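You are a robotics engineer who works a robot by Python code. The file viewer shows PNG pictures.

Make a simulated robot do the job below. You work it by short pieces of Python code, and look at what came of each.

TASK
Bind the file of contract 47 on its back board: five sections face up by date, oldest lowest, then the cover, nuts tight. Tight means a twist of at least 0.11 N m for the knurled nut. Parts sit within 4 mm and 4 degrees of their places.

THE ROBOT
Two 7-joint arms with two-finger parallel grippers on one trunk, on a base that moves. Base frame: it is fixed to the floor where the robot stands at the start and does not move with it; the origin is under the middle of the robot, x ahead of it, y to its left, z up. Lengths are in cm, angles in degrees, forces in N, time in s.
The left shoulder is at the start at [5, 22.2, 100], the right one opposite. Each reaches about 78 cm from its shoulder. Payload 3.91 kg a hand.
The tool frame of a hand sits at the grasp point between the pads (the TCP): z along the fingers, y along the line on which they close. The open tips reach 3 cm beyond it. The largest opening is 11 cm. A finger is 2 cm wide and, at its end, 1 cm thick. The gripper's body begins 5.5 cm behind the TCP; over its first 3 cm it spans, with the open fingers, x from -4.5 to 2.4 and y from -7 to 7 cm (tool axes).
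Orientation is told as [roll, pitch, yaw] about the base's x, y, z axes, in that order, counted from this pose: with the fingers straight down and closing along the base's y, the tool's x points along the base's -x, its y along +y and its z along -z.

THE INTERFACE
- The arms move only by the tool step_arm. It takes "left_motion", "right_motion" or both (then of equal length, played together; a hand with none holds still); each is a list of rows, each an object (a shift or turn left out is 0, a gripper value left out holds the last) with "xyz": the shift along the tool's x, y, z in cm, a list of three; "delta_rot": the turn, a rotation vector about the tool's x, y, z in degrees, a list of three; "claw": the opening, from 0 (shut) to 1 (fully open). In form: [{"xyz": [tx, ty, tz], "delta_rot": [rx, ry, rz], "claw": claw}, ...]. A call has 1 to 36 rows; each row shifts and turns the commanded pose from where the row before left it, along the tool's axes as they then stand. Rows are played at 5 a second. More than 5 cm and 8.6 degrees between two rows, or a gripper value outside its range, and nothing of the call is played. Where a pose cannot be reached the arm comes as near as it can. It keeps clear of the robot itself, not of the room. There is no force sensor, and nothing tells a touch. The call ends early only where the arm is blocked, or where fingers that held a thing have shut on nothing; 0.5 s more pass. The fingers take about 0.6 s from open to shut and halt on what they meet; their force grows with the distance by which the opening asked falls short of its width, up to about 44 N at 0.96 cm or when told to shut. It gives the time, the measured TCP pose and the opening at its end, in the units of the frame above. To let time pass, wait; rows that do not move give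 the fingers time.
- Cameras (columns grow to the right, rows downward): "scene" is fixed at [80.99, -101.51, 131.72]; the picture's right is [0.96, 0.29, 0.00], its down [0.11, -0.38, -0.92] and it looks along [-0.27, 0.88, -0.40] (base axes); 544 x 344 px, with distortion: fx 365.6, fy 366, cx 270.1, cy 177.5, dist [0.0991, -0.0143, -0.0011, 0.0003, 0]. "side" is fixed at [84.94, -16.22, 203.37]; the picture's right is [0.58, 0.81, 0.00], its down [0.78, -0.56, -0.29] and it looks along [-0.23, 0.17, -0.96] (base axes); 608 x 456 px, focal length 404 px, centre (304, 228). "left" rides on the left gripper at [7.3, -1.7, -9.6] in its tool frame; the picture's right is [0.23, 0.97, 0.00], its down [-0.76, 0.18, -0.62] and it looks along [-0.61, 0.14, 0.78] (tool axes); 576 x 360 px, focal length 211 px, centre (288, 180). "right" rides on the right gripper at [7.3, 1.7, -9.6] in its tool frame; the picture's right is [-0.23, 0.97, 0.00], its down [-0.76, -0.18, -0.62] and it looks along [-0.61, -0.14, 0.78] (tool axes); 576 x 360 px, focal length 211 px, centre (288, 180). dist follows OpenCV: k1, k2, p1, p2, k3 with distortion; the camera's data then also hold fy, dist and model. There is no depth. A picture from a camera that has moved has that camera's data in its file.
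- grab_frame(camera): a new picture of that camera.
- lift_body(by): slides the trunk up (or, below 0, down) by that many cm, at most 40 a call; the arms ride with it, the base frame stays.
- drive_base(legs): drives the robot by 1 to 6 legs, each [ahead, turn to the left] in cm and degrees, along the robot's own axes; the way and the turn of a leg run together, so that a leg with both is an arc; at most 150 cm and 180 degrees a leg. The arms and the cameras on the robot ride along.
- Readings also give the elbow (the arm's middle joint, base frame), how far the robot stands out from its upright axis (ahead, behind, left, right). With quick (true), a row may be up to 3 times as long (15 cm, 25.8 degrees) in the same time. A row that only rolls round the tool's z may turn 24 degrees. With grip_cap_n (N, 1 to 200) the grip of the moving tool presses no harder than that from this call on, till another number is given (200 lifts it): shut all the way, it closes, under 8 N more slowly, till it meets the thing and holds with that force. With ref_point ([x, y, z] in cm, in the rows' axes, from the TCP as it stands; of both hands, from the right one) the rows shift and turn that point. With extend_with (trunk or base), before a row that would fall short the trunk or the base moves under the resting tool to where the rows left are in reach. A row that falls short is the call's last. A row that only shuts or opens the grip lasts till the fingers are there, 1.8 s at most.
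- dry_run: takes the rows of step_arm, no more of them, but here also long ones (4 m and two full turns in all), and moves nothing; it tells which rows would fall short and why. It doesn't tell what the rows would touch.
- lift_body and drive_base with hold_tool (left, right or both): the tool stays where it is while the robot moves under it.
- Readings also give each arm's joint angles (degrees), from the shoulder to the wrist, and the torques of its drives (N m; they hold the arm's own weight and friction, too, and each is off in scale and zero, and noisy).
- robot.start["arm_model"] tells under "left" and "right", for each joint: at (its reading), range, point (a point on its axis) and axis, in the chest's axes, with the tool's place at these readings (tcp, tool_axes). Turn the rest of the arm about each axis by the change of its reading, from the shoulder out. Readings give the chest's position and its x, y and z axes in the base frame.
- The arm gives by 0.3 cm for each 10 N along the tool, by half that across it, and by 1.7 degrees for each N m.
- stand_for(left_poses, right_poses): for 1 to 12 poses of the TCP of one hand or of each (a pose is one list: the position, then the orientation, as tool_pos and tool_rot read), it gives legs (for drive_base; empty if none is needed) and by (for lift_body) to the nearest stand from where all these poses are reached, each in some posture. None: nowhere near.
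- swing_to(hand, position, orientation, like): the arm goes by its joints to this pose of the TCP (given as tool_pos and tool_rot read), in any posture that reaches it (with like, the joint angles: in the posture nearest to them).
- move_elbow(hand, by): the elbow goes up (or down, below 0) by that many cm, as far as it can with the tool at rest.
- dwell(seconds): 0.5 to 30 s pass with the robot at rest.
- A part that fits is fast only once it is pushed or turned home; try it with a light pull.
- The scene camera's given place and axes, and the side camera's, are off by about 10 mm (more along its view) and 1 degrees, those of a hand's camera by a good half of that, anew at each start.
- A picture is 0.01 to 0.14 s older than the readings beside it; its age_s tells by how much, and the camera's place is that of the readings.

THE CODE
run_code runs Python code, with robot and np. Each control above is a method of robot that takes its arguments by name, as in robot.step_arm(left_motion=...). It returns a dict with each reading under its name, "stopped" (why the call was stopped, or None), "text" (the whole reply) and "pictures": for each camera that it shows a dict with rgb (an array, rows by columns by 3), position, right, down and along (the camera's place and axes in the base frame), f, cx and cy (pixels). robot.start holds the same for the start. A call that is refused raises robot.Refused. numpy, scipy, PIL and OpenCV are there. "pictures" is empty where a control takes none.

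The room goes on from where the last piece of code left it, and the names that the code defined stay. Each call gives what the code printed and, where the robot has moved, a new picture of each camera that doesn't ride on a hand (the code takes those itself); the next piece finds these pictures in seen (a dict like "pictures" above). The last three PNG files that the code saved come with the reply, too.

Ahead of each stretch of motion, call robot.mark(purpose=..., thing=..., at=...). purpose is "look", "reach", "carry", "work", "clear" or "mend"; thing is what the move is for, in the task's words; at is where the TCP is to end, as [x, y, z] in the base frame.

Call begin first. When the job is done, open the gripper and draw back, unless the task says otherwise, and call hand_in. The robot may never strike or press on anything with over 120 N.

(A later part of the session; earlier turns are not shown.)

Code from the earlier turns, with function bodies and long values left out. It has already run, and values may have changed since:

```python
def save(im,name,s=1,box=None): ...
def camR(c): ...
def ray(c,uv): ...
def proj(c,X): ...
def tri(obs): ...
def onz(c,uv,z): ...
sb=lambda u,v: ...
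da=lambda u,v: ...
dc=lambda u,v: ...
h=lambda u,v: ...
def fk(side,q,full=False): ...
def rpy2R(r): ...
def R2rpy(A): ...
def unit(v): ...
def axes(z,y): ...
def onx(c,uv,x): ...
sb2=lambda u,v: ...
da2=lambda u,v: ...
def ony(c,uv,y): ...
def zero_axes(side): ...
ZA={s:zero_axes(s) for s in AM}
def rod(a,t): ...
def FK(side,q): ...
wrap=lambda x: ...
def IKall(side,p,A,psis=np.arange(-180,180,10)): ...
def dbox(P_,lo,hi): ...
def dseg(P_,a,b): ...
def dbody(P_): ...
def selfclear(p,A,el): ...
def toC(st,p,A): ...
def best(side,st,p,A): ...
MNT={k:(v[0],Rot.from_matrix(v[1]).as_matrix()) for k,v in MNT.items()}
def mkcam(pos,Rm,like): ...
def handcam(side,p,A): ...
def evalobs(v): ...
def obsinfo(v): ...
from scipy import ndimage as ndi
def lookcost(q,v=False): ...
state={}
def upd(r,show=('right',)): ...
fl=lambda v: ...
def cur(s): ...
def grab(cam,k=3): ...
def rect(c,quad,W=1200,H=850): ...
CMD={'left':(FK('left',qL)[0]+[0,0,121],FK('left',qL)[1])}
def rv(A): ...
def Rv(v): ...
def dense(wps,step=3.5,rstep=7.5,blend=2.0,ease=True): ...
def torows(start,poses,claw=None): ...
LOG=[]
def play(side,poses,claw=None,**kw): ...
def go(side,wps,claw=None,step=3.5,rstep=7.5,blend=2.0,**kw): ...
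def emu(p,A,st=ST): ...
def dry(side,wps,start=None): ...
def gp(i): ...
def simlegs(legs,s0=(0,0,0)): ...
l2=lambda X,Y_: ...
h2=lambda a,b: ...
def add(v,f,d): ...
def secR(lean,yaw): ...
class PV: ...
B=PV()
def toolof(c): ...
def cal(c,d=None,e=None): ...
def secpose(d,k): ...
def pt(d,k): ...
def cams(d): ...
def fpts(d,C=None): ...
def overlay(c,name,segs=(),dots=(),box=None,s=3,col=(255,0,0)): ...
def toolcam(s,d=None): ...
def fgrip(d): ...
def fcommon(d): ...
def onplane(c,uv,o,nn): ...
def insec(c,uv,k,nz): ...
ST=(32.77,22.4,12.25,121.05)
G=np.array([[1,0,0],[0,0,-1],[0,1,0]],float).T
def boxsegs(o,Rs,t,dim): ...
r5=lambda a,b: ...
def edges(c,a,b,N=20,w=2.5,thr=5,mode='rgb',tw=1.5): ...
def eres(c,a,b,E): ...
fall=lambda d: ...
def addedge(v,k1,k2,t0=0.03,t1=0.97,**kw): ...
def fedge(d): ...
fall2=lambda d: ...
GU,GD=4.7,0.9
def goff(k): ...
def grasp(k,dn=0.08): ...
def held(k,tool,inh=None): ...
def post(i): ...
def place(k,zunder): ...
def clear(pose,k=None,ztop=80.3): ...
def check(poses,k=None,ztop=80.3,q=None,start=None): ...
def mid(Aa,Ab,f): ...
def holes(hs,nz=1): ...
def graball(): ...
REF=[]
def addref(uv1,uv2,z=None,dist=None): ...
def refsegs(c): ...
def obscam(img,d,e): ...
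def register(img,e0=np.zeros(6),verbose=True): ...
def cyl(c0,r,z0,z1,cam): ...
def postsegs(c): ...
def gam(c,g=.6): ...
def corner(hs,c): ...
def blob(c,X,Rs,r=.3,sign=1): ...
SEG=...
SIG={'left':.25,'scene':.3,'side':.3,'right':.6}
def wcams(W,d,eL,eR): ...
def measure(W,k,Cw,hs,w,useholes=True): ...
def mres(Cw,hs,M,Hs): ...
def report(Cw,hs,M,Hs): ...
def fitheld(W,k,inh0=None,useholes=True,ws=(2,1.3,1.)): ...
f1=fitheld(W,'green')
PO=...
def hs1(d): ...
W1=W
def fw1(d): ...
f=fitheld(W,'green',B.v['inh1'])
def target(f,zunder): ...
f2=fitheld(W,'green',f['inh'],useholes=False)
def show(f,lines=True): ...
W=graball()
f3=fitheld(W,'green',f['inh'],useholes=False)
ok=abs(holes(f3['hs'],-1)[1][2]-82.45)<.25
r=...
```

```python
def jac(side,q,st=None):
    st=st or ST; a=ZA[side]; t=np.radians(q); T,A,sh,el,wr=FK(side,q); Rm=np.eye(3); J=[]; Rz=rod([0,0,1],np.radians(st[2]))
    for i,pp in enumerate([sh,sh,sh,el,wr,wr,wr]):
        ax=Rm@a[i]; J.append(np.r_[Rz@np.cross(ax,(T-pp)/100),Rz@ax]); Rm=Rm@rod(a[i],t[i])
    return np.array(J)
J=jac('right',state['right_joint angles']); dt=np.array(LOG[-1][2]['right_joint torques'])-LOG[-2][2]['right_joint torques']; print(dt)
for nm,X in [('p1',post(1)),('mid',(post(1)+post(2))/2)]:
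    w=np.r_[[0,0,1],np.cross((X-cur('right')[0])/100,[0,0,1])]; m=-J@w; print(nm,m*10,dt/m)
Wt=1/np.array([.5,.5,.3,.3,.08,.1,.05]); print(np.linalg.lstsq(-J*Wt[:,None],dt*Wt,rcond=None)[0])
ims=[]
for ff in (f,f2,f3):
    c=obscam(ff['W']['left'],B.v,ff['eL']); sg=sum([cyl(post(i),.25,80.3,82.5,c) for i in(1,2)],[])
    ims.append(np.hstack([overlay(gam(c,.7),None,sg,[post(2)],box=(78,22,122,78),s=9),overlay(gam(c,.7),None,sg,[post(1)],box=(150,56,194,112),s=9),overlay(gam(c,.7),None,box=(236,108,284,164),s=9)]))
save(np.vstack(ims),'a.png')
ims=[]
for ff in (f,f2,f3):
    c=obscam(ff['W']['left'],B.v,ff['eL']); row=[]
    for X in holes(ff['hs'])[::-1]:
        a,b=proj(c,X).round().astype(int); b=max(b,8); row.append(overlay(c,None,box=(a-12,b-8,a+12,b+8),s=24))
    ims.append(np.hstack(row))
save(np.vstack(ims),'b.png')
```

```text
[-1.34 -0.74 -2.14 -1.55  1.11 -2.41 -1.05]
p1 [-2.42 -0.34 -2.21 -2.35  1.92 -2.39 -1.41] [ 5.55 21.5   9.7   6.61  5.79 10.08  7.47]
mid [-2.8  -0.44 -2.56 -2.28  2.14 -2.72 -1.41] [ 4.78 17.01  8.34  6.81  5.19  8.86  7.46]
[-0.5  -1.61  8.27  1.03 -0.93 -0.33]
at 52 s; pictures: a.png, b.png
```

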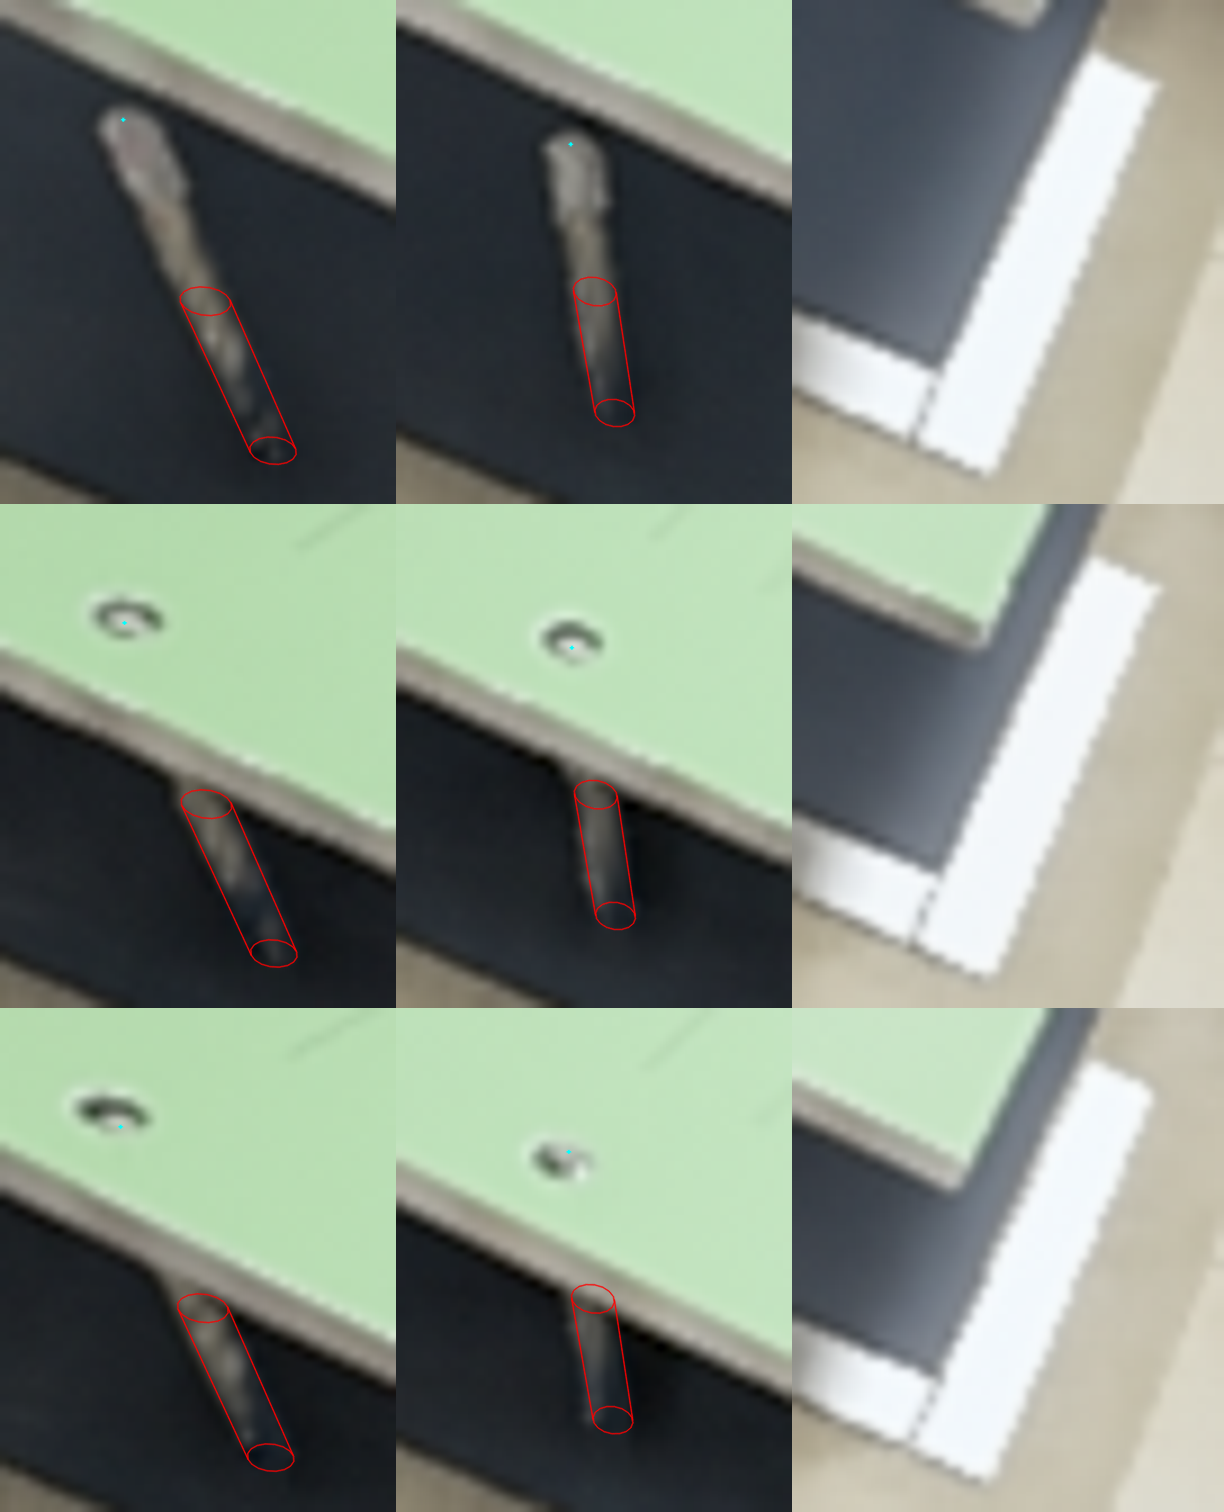

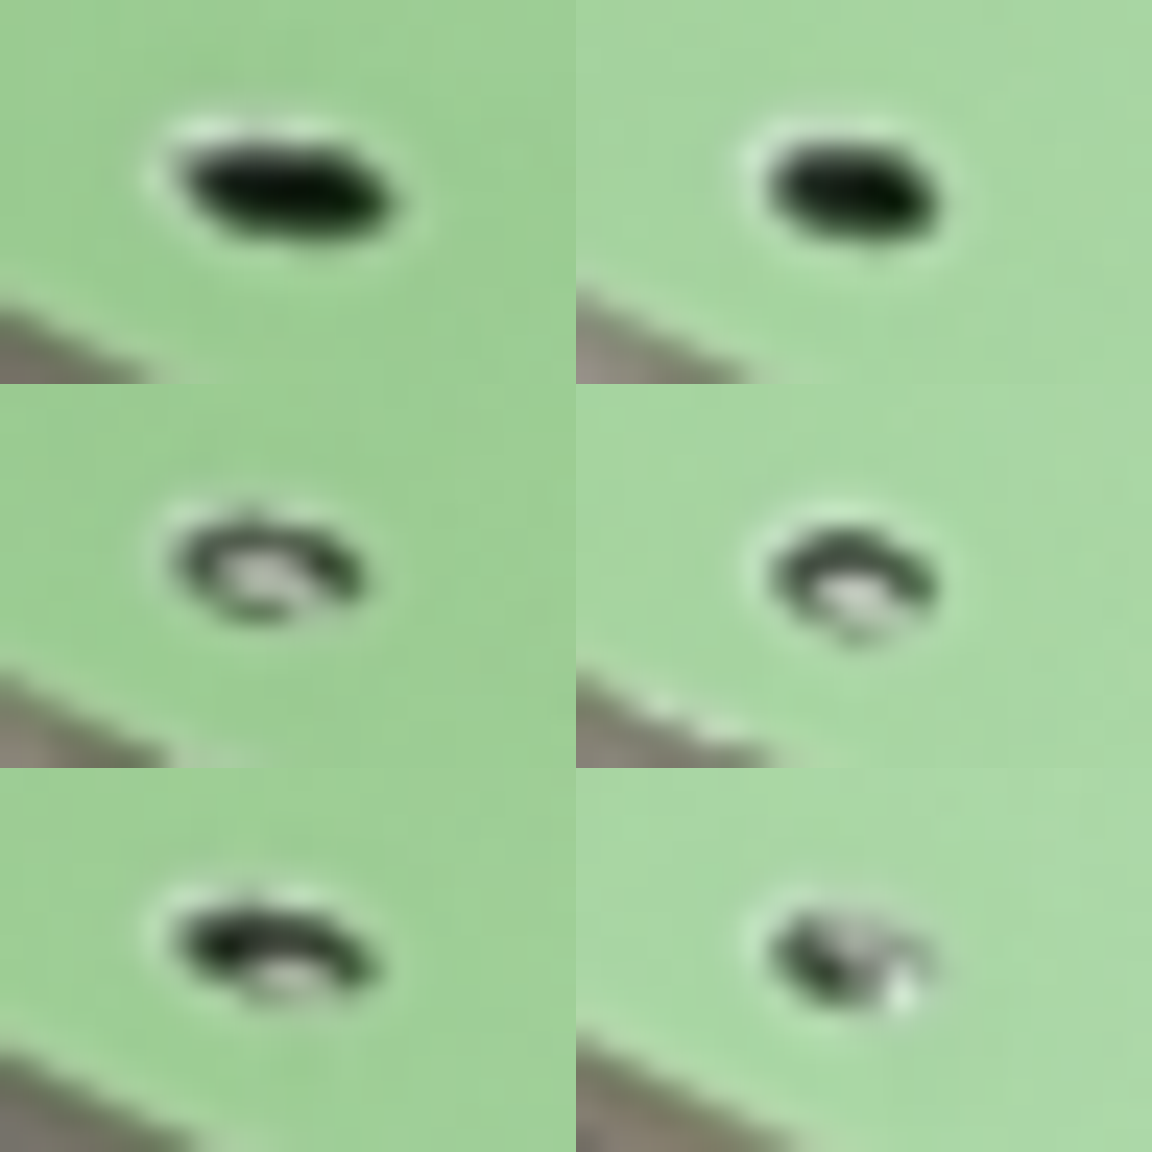

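```python
REF=[x for i,x in enumerate(REF) if i not in(1,2,7,9)]   # the board's own edge is no fixed reference
robot.mark(purpose='mend',thing='oldest section (green, 2026-01-19)',at=fl(place('green',82.45)[0]))
p,A=target(f2,84.2); r=go('right',[(p+[-.02,0.0,0],A)],step=.7)
W=graball(); f4=fitheld(W,'green',f['inh'],useholes=False)
def zoom(ff,name='b.png'):
    c=obscam(ff['W']['left'],B.v,ff['eL']); row=[]
    for X in holes(ff['hs'])[::-1]:
        a,b=proj(c,X).round().astype(int); b=max(b,9); row.append(overlay(c,None,box=(a-12,b-9,a+12,b+9),s=22))
    sg=sum([cyl(post(i),.25,80.3,82.5,c) for i in(1,2)],[])
    save(np.vstack([np.hstack(row),np.hstack([overlay(gam(c,.7),None,sg,[post(2)],box=(78,22,122,78),s=12),overlay(gam(c,.7),None,sg,[post(1)],box=(150,56,194,112),s=12)])]),name)
zoom(f4)
def boardshift(ff):
    c=obscam(ff['W']['left'],B.v,register(ff['W']['left'],verbose=False)); c0=cams(B.v)['L4']; a,b=onz(c0,h(190,182),80.15),onz(c0,h(440,290),80.15)
    return [np.mean([onz(cc,uv,80.15)[1]+.0248*(onz(cc,uv,80.15)[0]-70.8) for t,uv in edges(cc,a,b,w=1.5)]).round(3) for cc in(c0,c)]
for ff in(f,f2,f3,f4): print(boardshift(ff))
```

```text
t 53.1 right [56.49, -10.43, 84.48] [-90.0, 0.0, 88.4] open 0.56 q [-17.1, 66.6, -82.6, 104.8, 92.4, 104.7, -126.2] el [44.28, -24.57, 108.22]
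  read-cmd [-0.08 -0.11  0.03] [-0.15  0.22 -0.02] chest [32.8, 22.47, 121.16] tq [-0.37, 7.1, 0.72, 2.77, -1.21, 1.69, 0.14]
eL [ 0.03 -0.01 -0.04 -0.04 -0.06  0.02] inh [-0.07 -0.02  0.   -0.14 -0.08  0.13] eR [-0.01 -0.05 -0.01  0.    0.03 -0.03]
[('left', 'BRfBLf', -0.01), ('left', 'BRbBLb', 0.03), ('left', 'BRfTRf', 0.02), ('scene', 'TRbTLb', 0.06), ('scene', 'BRfBLf', 0.11), ('scene', 'BLfTLf', -0.09), ('scene', 'BRfTRf', 0.13), ('side', 'BRfBLf', -0.11), ('side', 'TRfTLf', 0.08), ('side', 'BLfTLf', -0.07), ('side', 'BRfTRf', 0.03), ('right', 'BRbTRb', -0.29), ('right', 'BRfTRf', 0.29), ('right', 'TRbTLb', 0.18), ('right', 'BLbTLb', -0.27)]
[]
hole 1 underside - post tip [ 0.01  0.03 -0.69]
hole 2 underside - post tip [ 0.01  0.03 -0.7 ]
tilt [ 0.12  0.16 -0.07]
[np.float64(5.038), np.float64(5.035)]
[np.float64(5.038), np.float64(5.015)]
[np.float64(5.038), np.float64(5.027)]
[np.float64(5.038), np.float64(5.032)]
at 53 s; pictures: scene, side, b.png
```

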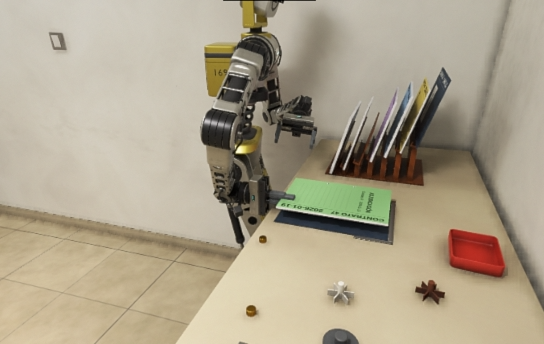

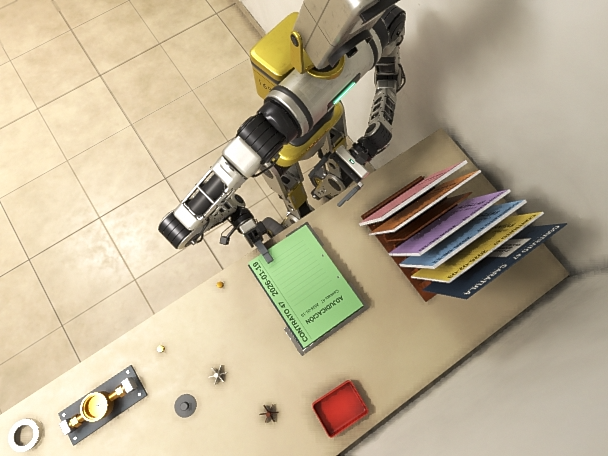

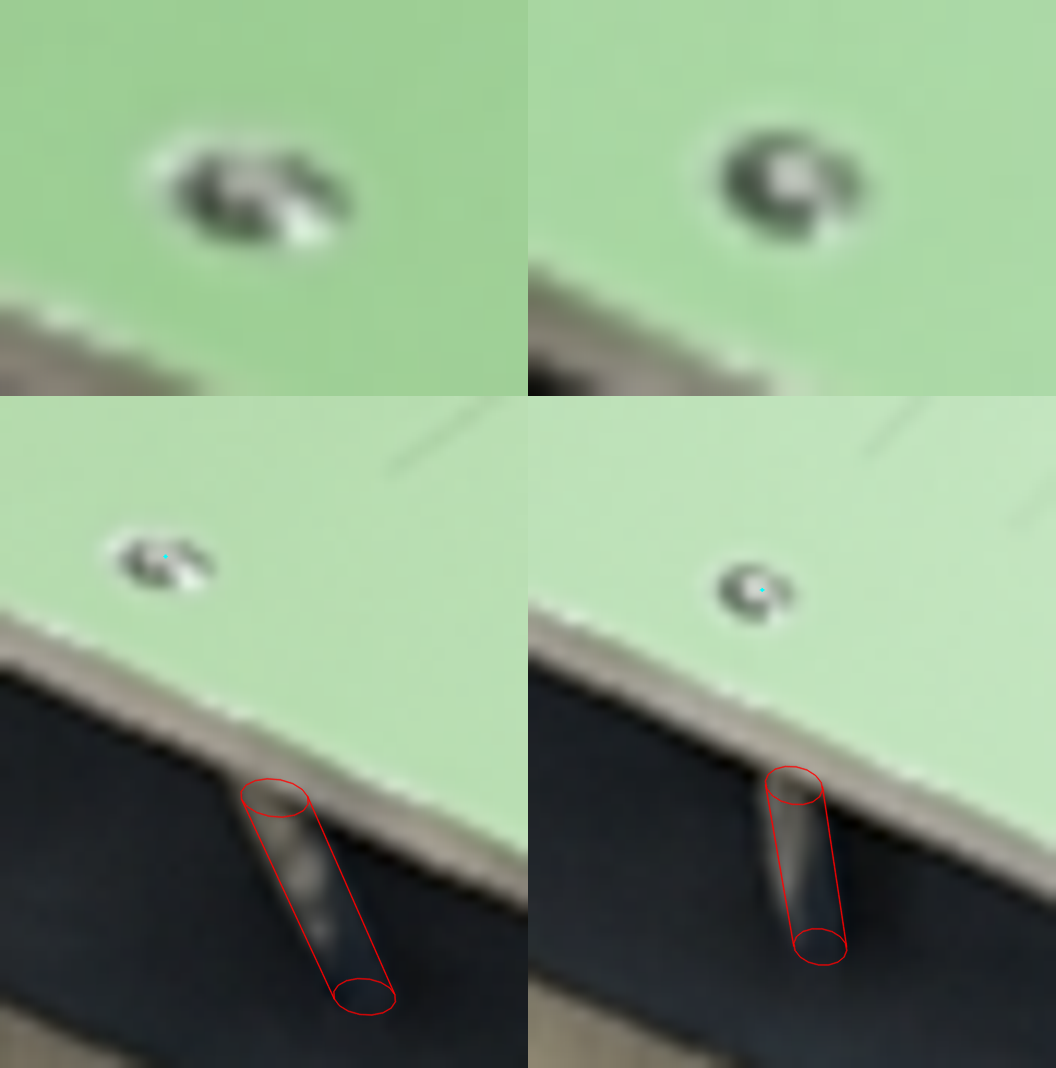

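```python
p,A=CMD['right']; t7=state['right_joint torques'][6]
r=go('right',[(p+[0.01,0,-.55],A)],step=.3,blend=1)
W=graball(); f5=fitheld(W,'green',f['inh'],useholes=False); zoom(f5)
```

```text
t 53.9 right [56.52, -10.3, 83.96] [-90.1, -0.1, 88.4] open 0.56 q [-17.0, 65.7, -82.4, 103.4, 92.6, 104.4, -125.6] el [44.0, -24.57, 107.56]
  read-cmd [-0.06  0.02  0.06] [-0.05  0.12 -0.02] chest [32.8, 22.47, 121.16] tq [0.19, 7.21, 0.92, 2.46, -1.04, 1.62, 0.09]
eL [ 0.04 -0.   -0.03 -0.04 -0.06  0.01] inh [-0.07 -0.02  0.03 -0.12 -0.14  0.01] eR [-0.   -0.06 -0.04 -0.    0.03 -0.03]
[('left', 'BRfBLf', 0.05), ('left', 'BRbBLb', -0.02), ('left', 'BRfTRf', 0.04), ('scene', 'TRbTLb', 0.04), ('scene', 'BRfBLf', 0.12), ('scene', 'BLfTLf', -0.06), ('scene', 'BRfTRf', -0.14), ('side', 'BRfBLf', -0.14), ('side', 'TRfTLf', 0.09), ('side', 'BLfTLf', -0.01), ('side', 'BRfTRf', 0.1), ('right', 'BRbTRb', -0.33), ('right', 'BRfTRf', 0.27), ('right', 'TRbTLb', 0.17), ('right', 'BLbTLb', -0.25)]
[]
hole 1 underside - post tip [ 0.08  0.04 -1.23]
hole 2 underside - post tip [ 0.08  0.03 -1.23]
tilt [ 0.11  0.05 -0.12]
at 54 s; pictures: scene, side, b.png
```

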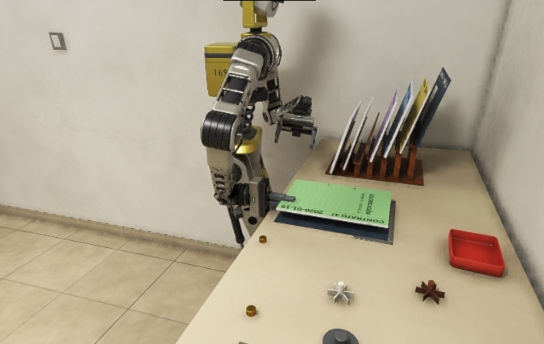

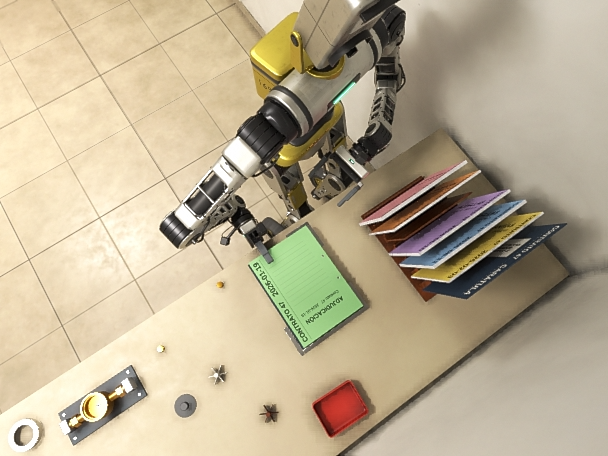

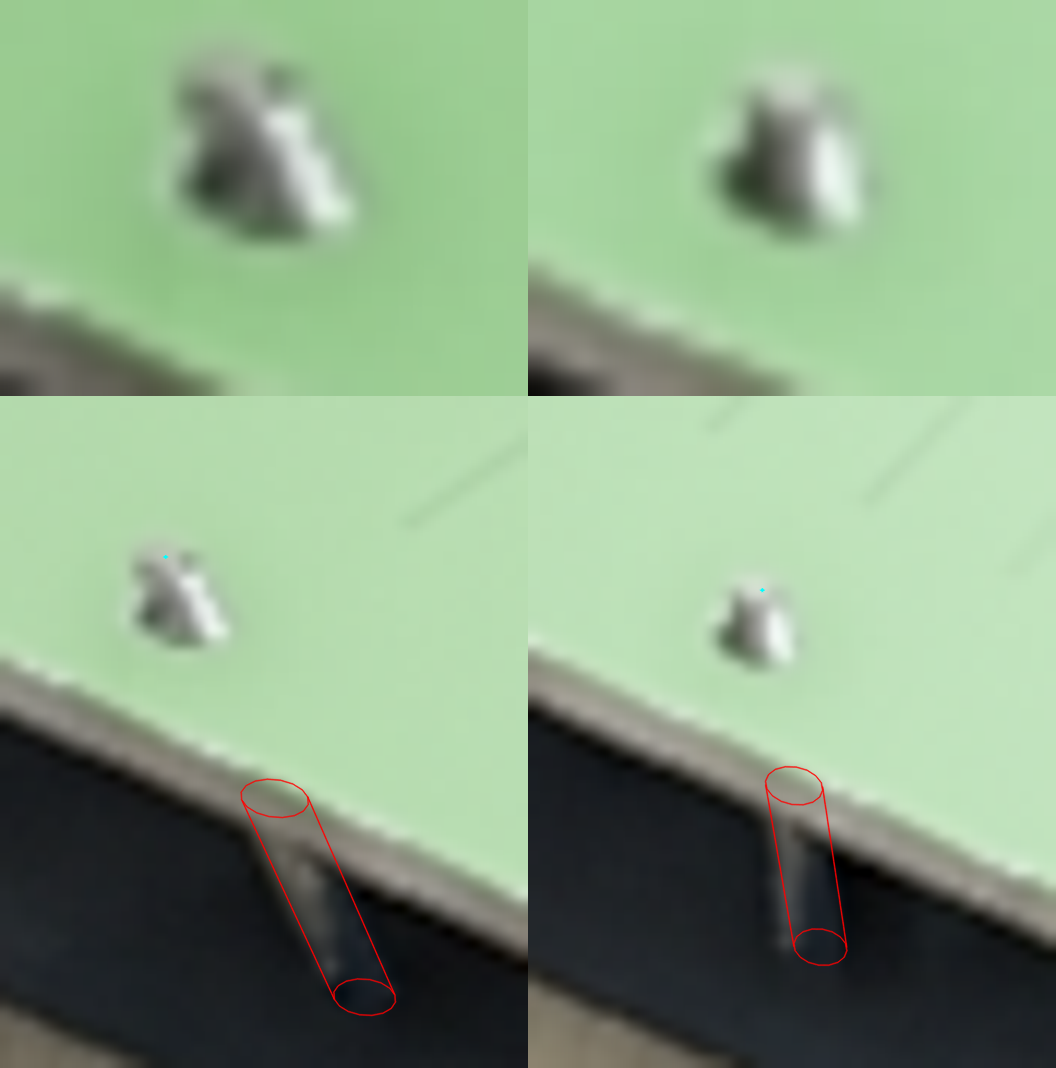

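```python
p,A=CMD['right']
robot.mark(purpose='carry',thing='oldest section (green, 2026-01-19)',at=fl(p+[0,0,-1.1]))
r=go('right',[(p+[-0.03,-0.01,-1.1],A)],step=.5,blend=1)
if state['right_joint torques'][6]>-0.1:
    p,A=CMD['right']; robot.mark(purpose='clear',thing='oldest section (green, 2026-01-19)',at=fl(p-5.2*A[:,2]))
    r=play('right',[CMD['right']],claw=1.4/11)
f5b=dict(f5); f5b['W']=graball(); show(f5b,False)
```

```text
t 55.0 right [56.48, -10.5, 82.79] [-90.1, -0.1, 88.4] open 0.56 q [-16.8, 64.0, -82.1, 100.7, 92.8, 103.9, -124.5] el [43.8, -24.28, 107.07]
  read-cmd [-0.07 -0.17 -0.01] [-0.05  0.12 -0.02] chest [32.8, 22.47, 121.16] tq [0.04, 7.28, 0.68, 2.75, -0.97, 1.56, 0.16]
t 55.6 right [56.5, -10.5, 82.76] [-89.9, -0.1, 88.4] open 1.4 q [-16.8, 64.1, -82.1, 100.8, 92.9, 103.8, -124.6] el [43.8, -24.28, 107.07]
  read-cmd [-0.05 -0.17 -0.04] [-0.05  0.32 -0.02] chest [32.79, 22.47, 121.17] tq [-0.36, 6.83, 0.24, 2.3, -0.79, 1.24, 0.06]
at 56 s; pictures: scene, side, a.png, c.png, b.png
```

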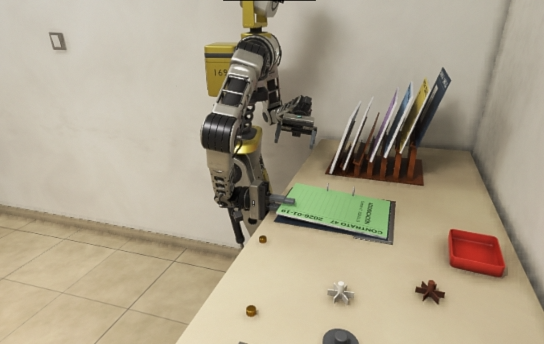

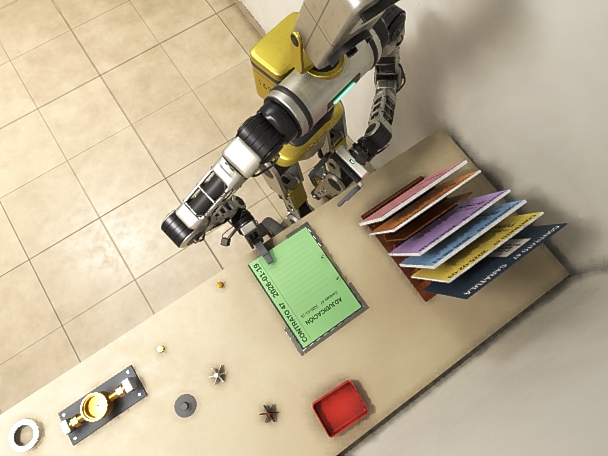

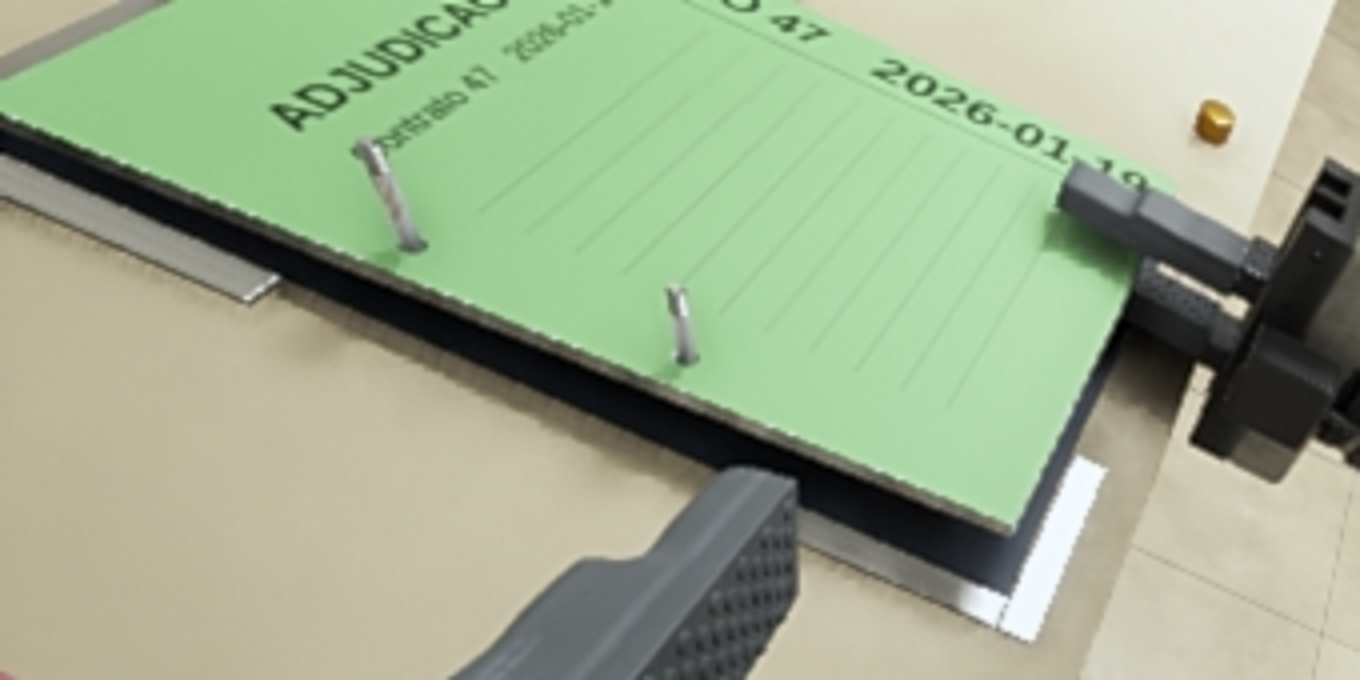

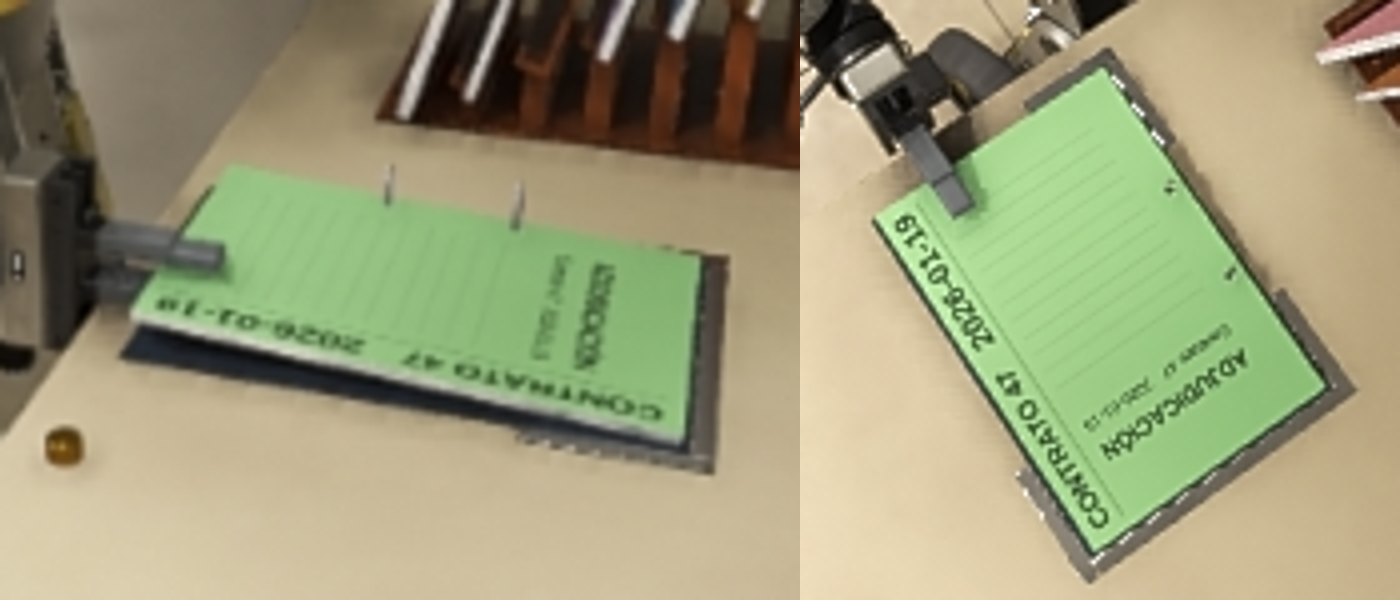

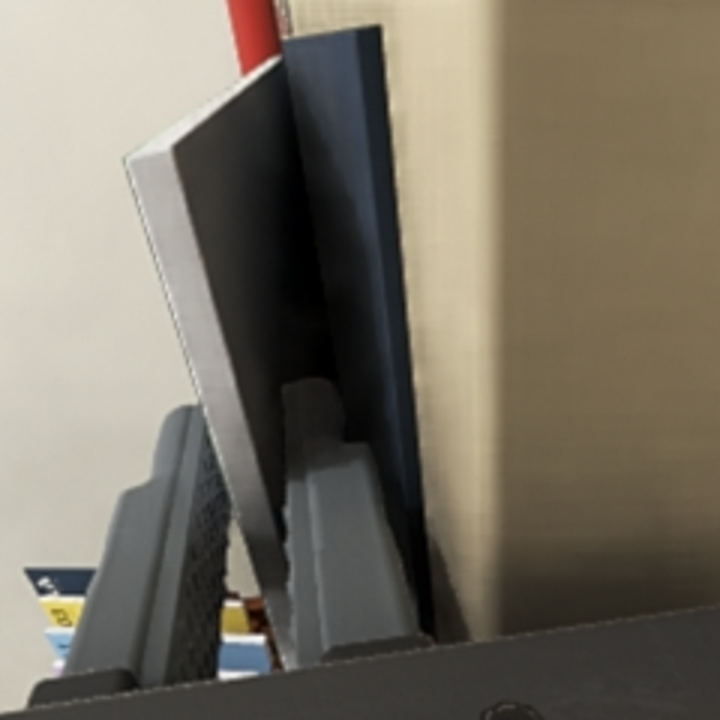

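```python
p,A=CMD['right']
poses=dense([CMD['right'],(p-2*A[:,2]+[0,0,-.1],A),(p-5.1*A[:,2]+[0,0,-.25],A)],step=1.2); check(poses); d=dry('right',poses); print(d['text'])
assert 'every row' in d['text']
r=play('right',poses)
Wn=graball(); f5b['W']=Wn; f5b['hs']=held('green',place('green',80.3)); f5b['eL']=register(Wn['left']); show(f5b)
def toRack(k,ztop):
    p,A=CMD['right']; p1,A1=grasp(k); pre=p1-7*A1[:,2]
    a=np.array([p[0]+.3,p[1]-.5,ztop+7]); m=np.array([.5*(a[0]+pre[0]),-4,max(ztop+13,.45*a[2]+.55*pre[2])])
    return dense([CMD['right'],(a,A),(m,mid(A,A1,.5)),(pre,A1),(p1,A1)],step=[2.5,4,4,2.0],rstep=7.5)
poses=toRack('yellow',80.9); check(poses,ztop=80.9); print(dry('right',poses)['text'])
```

```text
7 rows {'sec': (28.5, 0), 'rest': (29.7, 0), 'table': (0.8, 0), 'posts': (13.6, 0), 'stack': (0.9, 5), 'left': (18.7, 0), 'body': (9.9, 6)}
 qmin [ -21.   61.  -86.   98.   89.  105. -125.] qmax [ -15.   64.  -84.  101.   93.  111. -125.] end [ -21.   61.  -86.   98.   89.  111. -125.] self 8.0
every row is in reach
t 57.4 right [51.4, -10.28, 82.82] [-90.2, -0.2, 88.2] open 1.37 q [-29.1, 60.2, -75.0, 98.4, 85.8, 106.6, -124.8] el [40.23, -24.19, 106.37]
  read-cmd [-0.06 -0.09  0.29] [ 0.04  0.01 -0.22] chest [32.79, 22.57, 121.08] tq [-3.05, 6.56, -0.61, 2.33, -0.59, 0.84, -0.01]

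reg [ 0.05 -0.02 -0.03  0.05  0.06  0.05] [-0.01  0.01 -0.08  0.   -0.1  -0.03 -0.01]
23 rows {'sec': (1.1, 21), 'rest': (0.9, 21), 'table': (1.3, 0), 'posts': (8.9, 12), 'stack': (0.7, 0), 'left': (16.2, 7), 'body': (10.0, 0)}
 qmin [ -29.   46.  -78.   67.   -9.   54. -139.] qmax [ 64.  87. -58. 113.  86. 109. -87.] end [ 64.  46. -74.  68.  -9.  56. -87.] self 8.1
every row is in reach
at 57 s; pictures: scene, side, a.png, c.png, b.png
```

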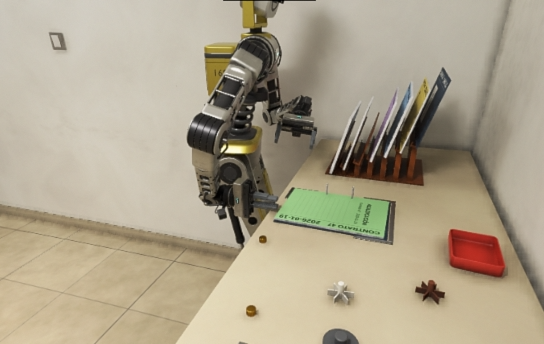

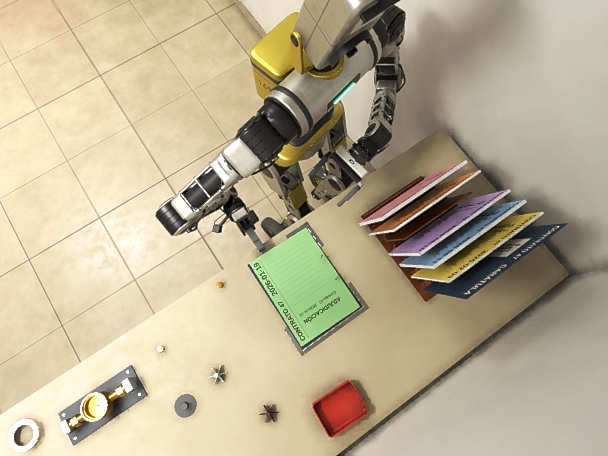

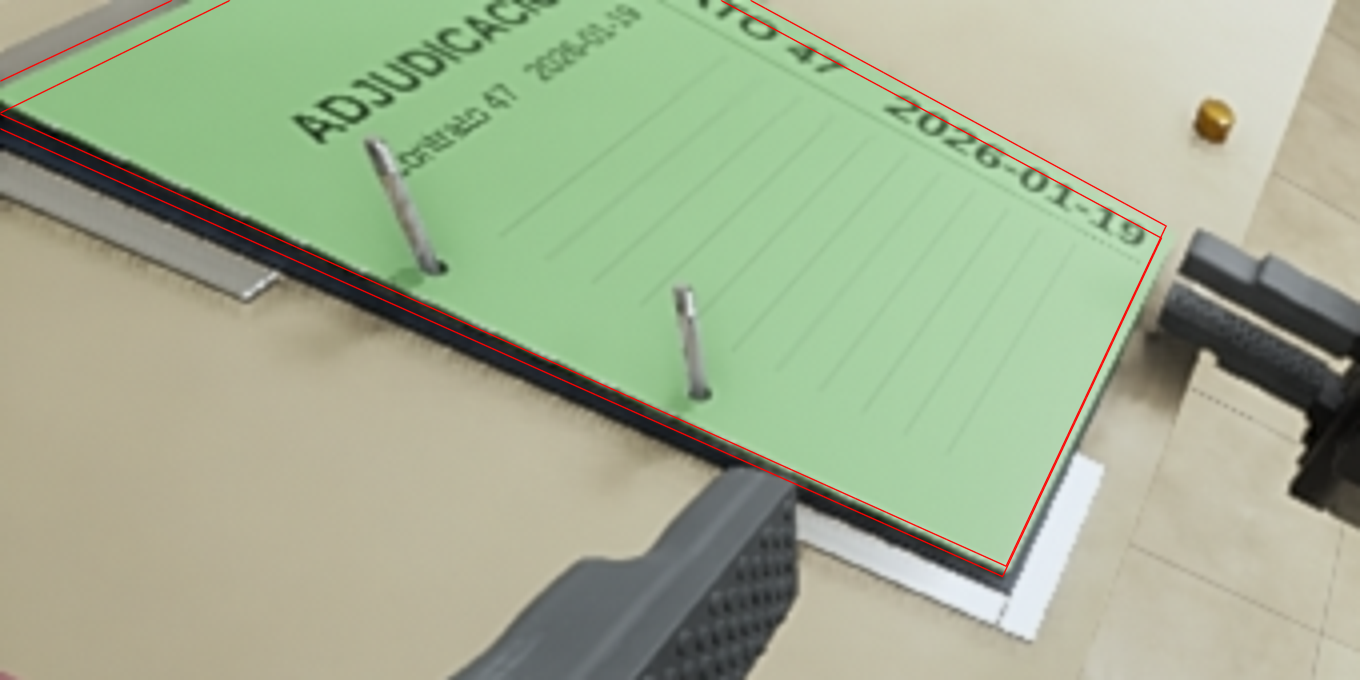

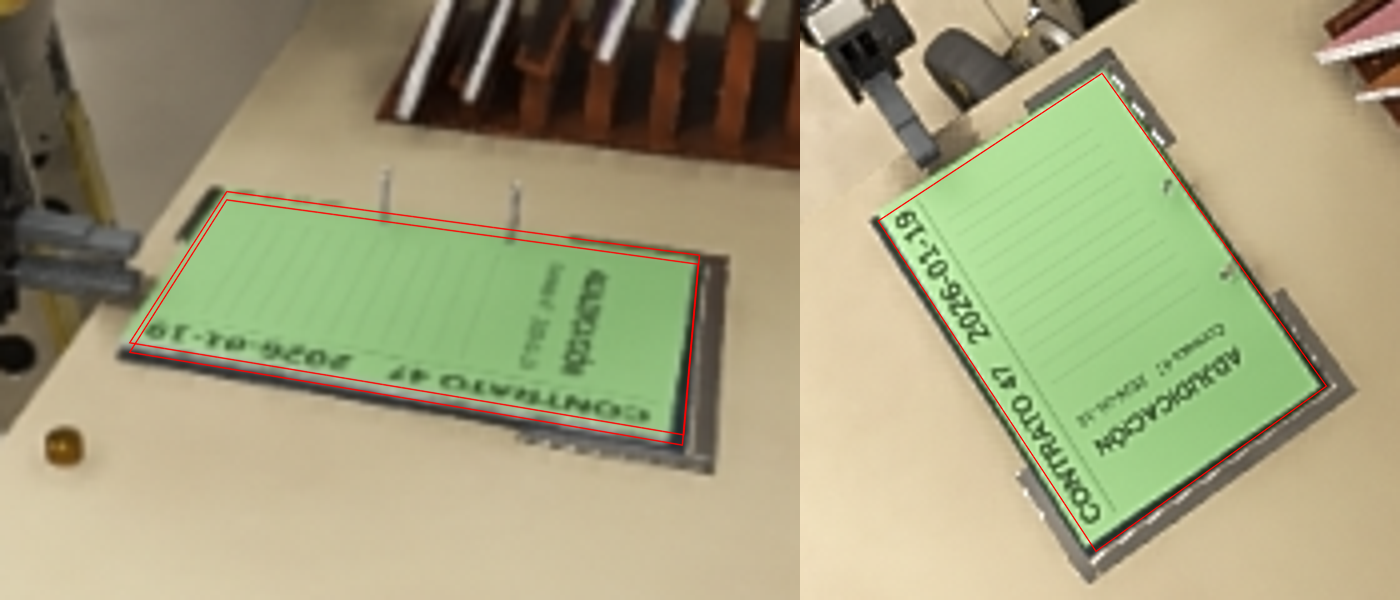

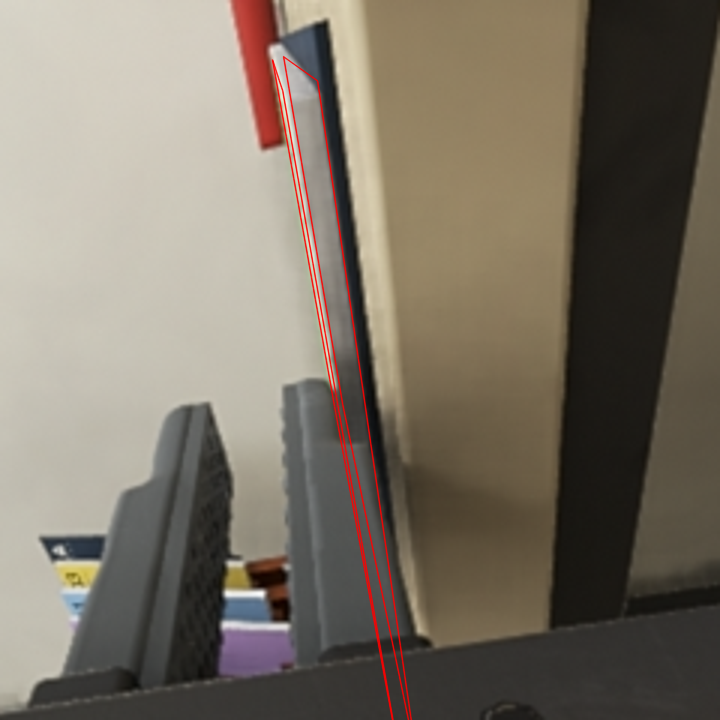

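```python
print(toolof(Wn['right'])[0],Wn['right']['position']-CMD['right'][1]@MNT['right'][0])
p1,A1=grasp('yellow')
robot.mark(purpose='reach',thing='second section (yellow, 2026-02-03)',at=fl(p1))
r=play('right',poses,claw=[None]*4+[0.2]*(len(poses)-4))
R6=grab('right'); Wb=graball()
overlay(cal(R6),'a.png',boxsegs(*secpose(B.v,'yellow')),box=(100,0,576,300),s=2);
P0=[post(1),post(2)]; BS=np.zeros(3)
def post(i):
    m=(P0[0]+P0[1])/2; return m+rod([0,0,1],np.radians(BS[2]))@(P0[i-1]-m)+[BS[0],BS[1],0]
def bmove(X,s): m=(P0[0]+P0[1])/2; return m+rod([0,0,1],np.radians(s[2]))@(X-m)+[s[0],s[1],0]
C=cams(B.v)
def line3(c,uv1,uv2,z):
    E=edges(c,onz(c,uv1,z),onz(c,uv2,z),N=16,w=1.5,tw=1.); X=np.array([onz(c,e[1],z) for e in E]); m=X.mean(0); t=np.linalg.svd(X-m)[2][0]; s=(X-m)@t; return m+t*s.min(),m+t*s.max()
BL=[('left',line3(C['L4'],h(190,182),h(440,290),80.05),.15),('left',line3(C['L4'],h(729,156),h(676,273),80.3),.3),('side',line3(C['D'],dc(480,275),dc(615,490),80.2),.25),('side',line3(C['D'],dc(482,256),dc(620,165),80.3),.4),('scene',line3(C['S'],sb(185,860),sb(555,926),80.05),.2)]
for b in BL: print(b)
def fitboard(W,use=(0,1,2,3,4)):
    eL=register(W['left'],verbose=False); Cw=wcams(W,B.v,eL,None); F=PV(); F.add('s',BS.copy(),[.3,.3,.5])
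    for w in(1.5,1.):
        Es=[(v,a,b,sg,edges(Cw[v],bmove(a,F.v['s']),bmove(b,F.v['s']),N=16,w=w,tw=1.)) for v,(a,b),sg in [BL[i] for i in use]]; Es=[x for x in Es if len(x[4])>4]
        fun=lambda d:[eres(Cw[v],bmove(a,d['s']),bmove(b,d['s']),E)/(sg*3) for v,a,b,sg,E in Es]
        F.solve(lambda d:np.concatenate(fun(d)))
    print('board',F.v['s'],F.sd['s'],[round(float(x.mean()*3*e[3]),2) for x,e in zip(fun(F.v),Es)]); return F.v['s'],eL
BS,eL=fitboard(Wb)
def showposts(W,eL,z0,name='b.png'):
    c=obscam(W['left'],B.v,eL); sg=sum([cyl(post(i),.25,z0,84,c)+cyl(post(i),.3,84,84.65,c)[-2:]+cyl(post(i),.18,84.79,84.79,c) for i in(1,2)],[])
    save(np.vstack([np.hstack([overlay(c,None,s_,box=(80,26,124,76),s=14),overlay(c,None,s_,box=(152,60,196,110),s=14)]) for s_ in([],sg)]),name)
showposts(Wb,eL,80.9)
```

```text
[ 51.39 -10.33  82.76] [ 51.36 -10.35  82.74]
t 62.3 right [91.33, 19.56, 106.21] [-89.5, 74.8, 179.2] open 2.17 q [56.7, 43.7, -61.1, 68.3, -20.5, 57.1, -80.2] el [65.56, -12.85, 109.53]
  read-cmd [-0.07  0.07  0.15] [-0.13  0.13  0.13] chest [32.8, 22.58, 121.06] tq [13.59, 3.03, 5.86, 2.59, 0.81, -0.02, 0.08]
('left', (array([76.92,  4.81, 80.05]), array([66.07,  5.09, 80.05])), 0.15)
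('left', (array([55.35, -3.05, 80.3 ]), array([ 55.04, -15.26,  80.3 ])), 0.3)
('side', (array([ 56.9 , -16.74,  80.2 ]), array([ 75.15, -17.21,  80.2 ])), 0.25)
('side', (array([55.36, -3.24, 80.3 ]), array([ 55.04, -15.33,  80.3 ])), 0.4)
('scene', (array([ 56.56, -16.74,  80.05]), array([ 75.75, -17.34,  80.05])), 0.2)
board [ 0.1  -0.07 -0.07] [0.06 0.02 0.21] [0.04, -0.02, 0.2, 0.09, 0.09]
at 62 s; pictures: scene, side, a.png, b.png
```

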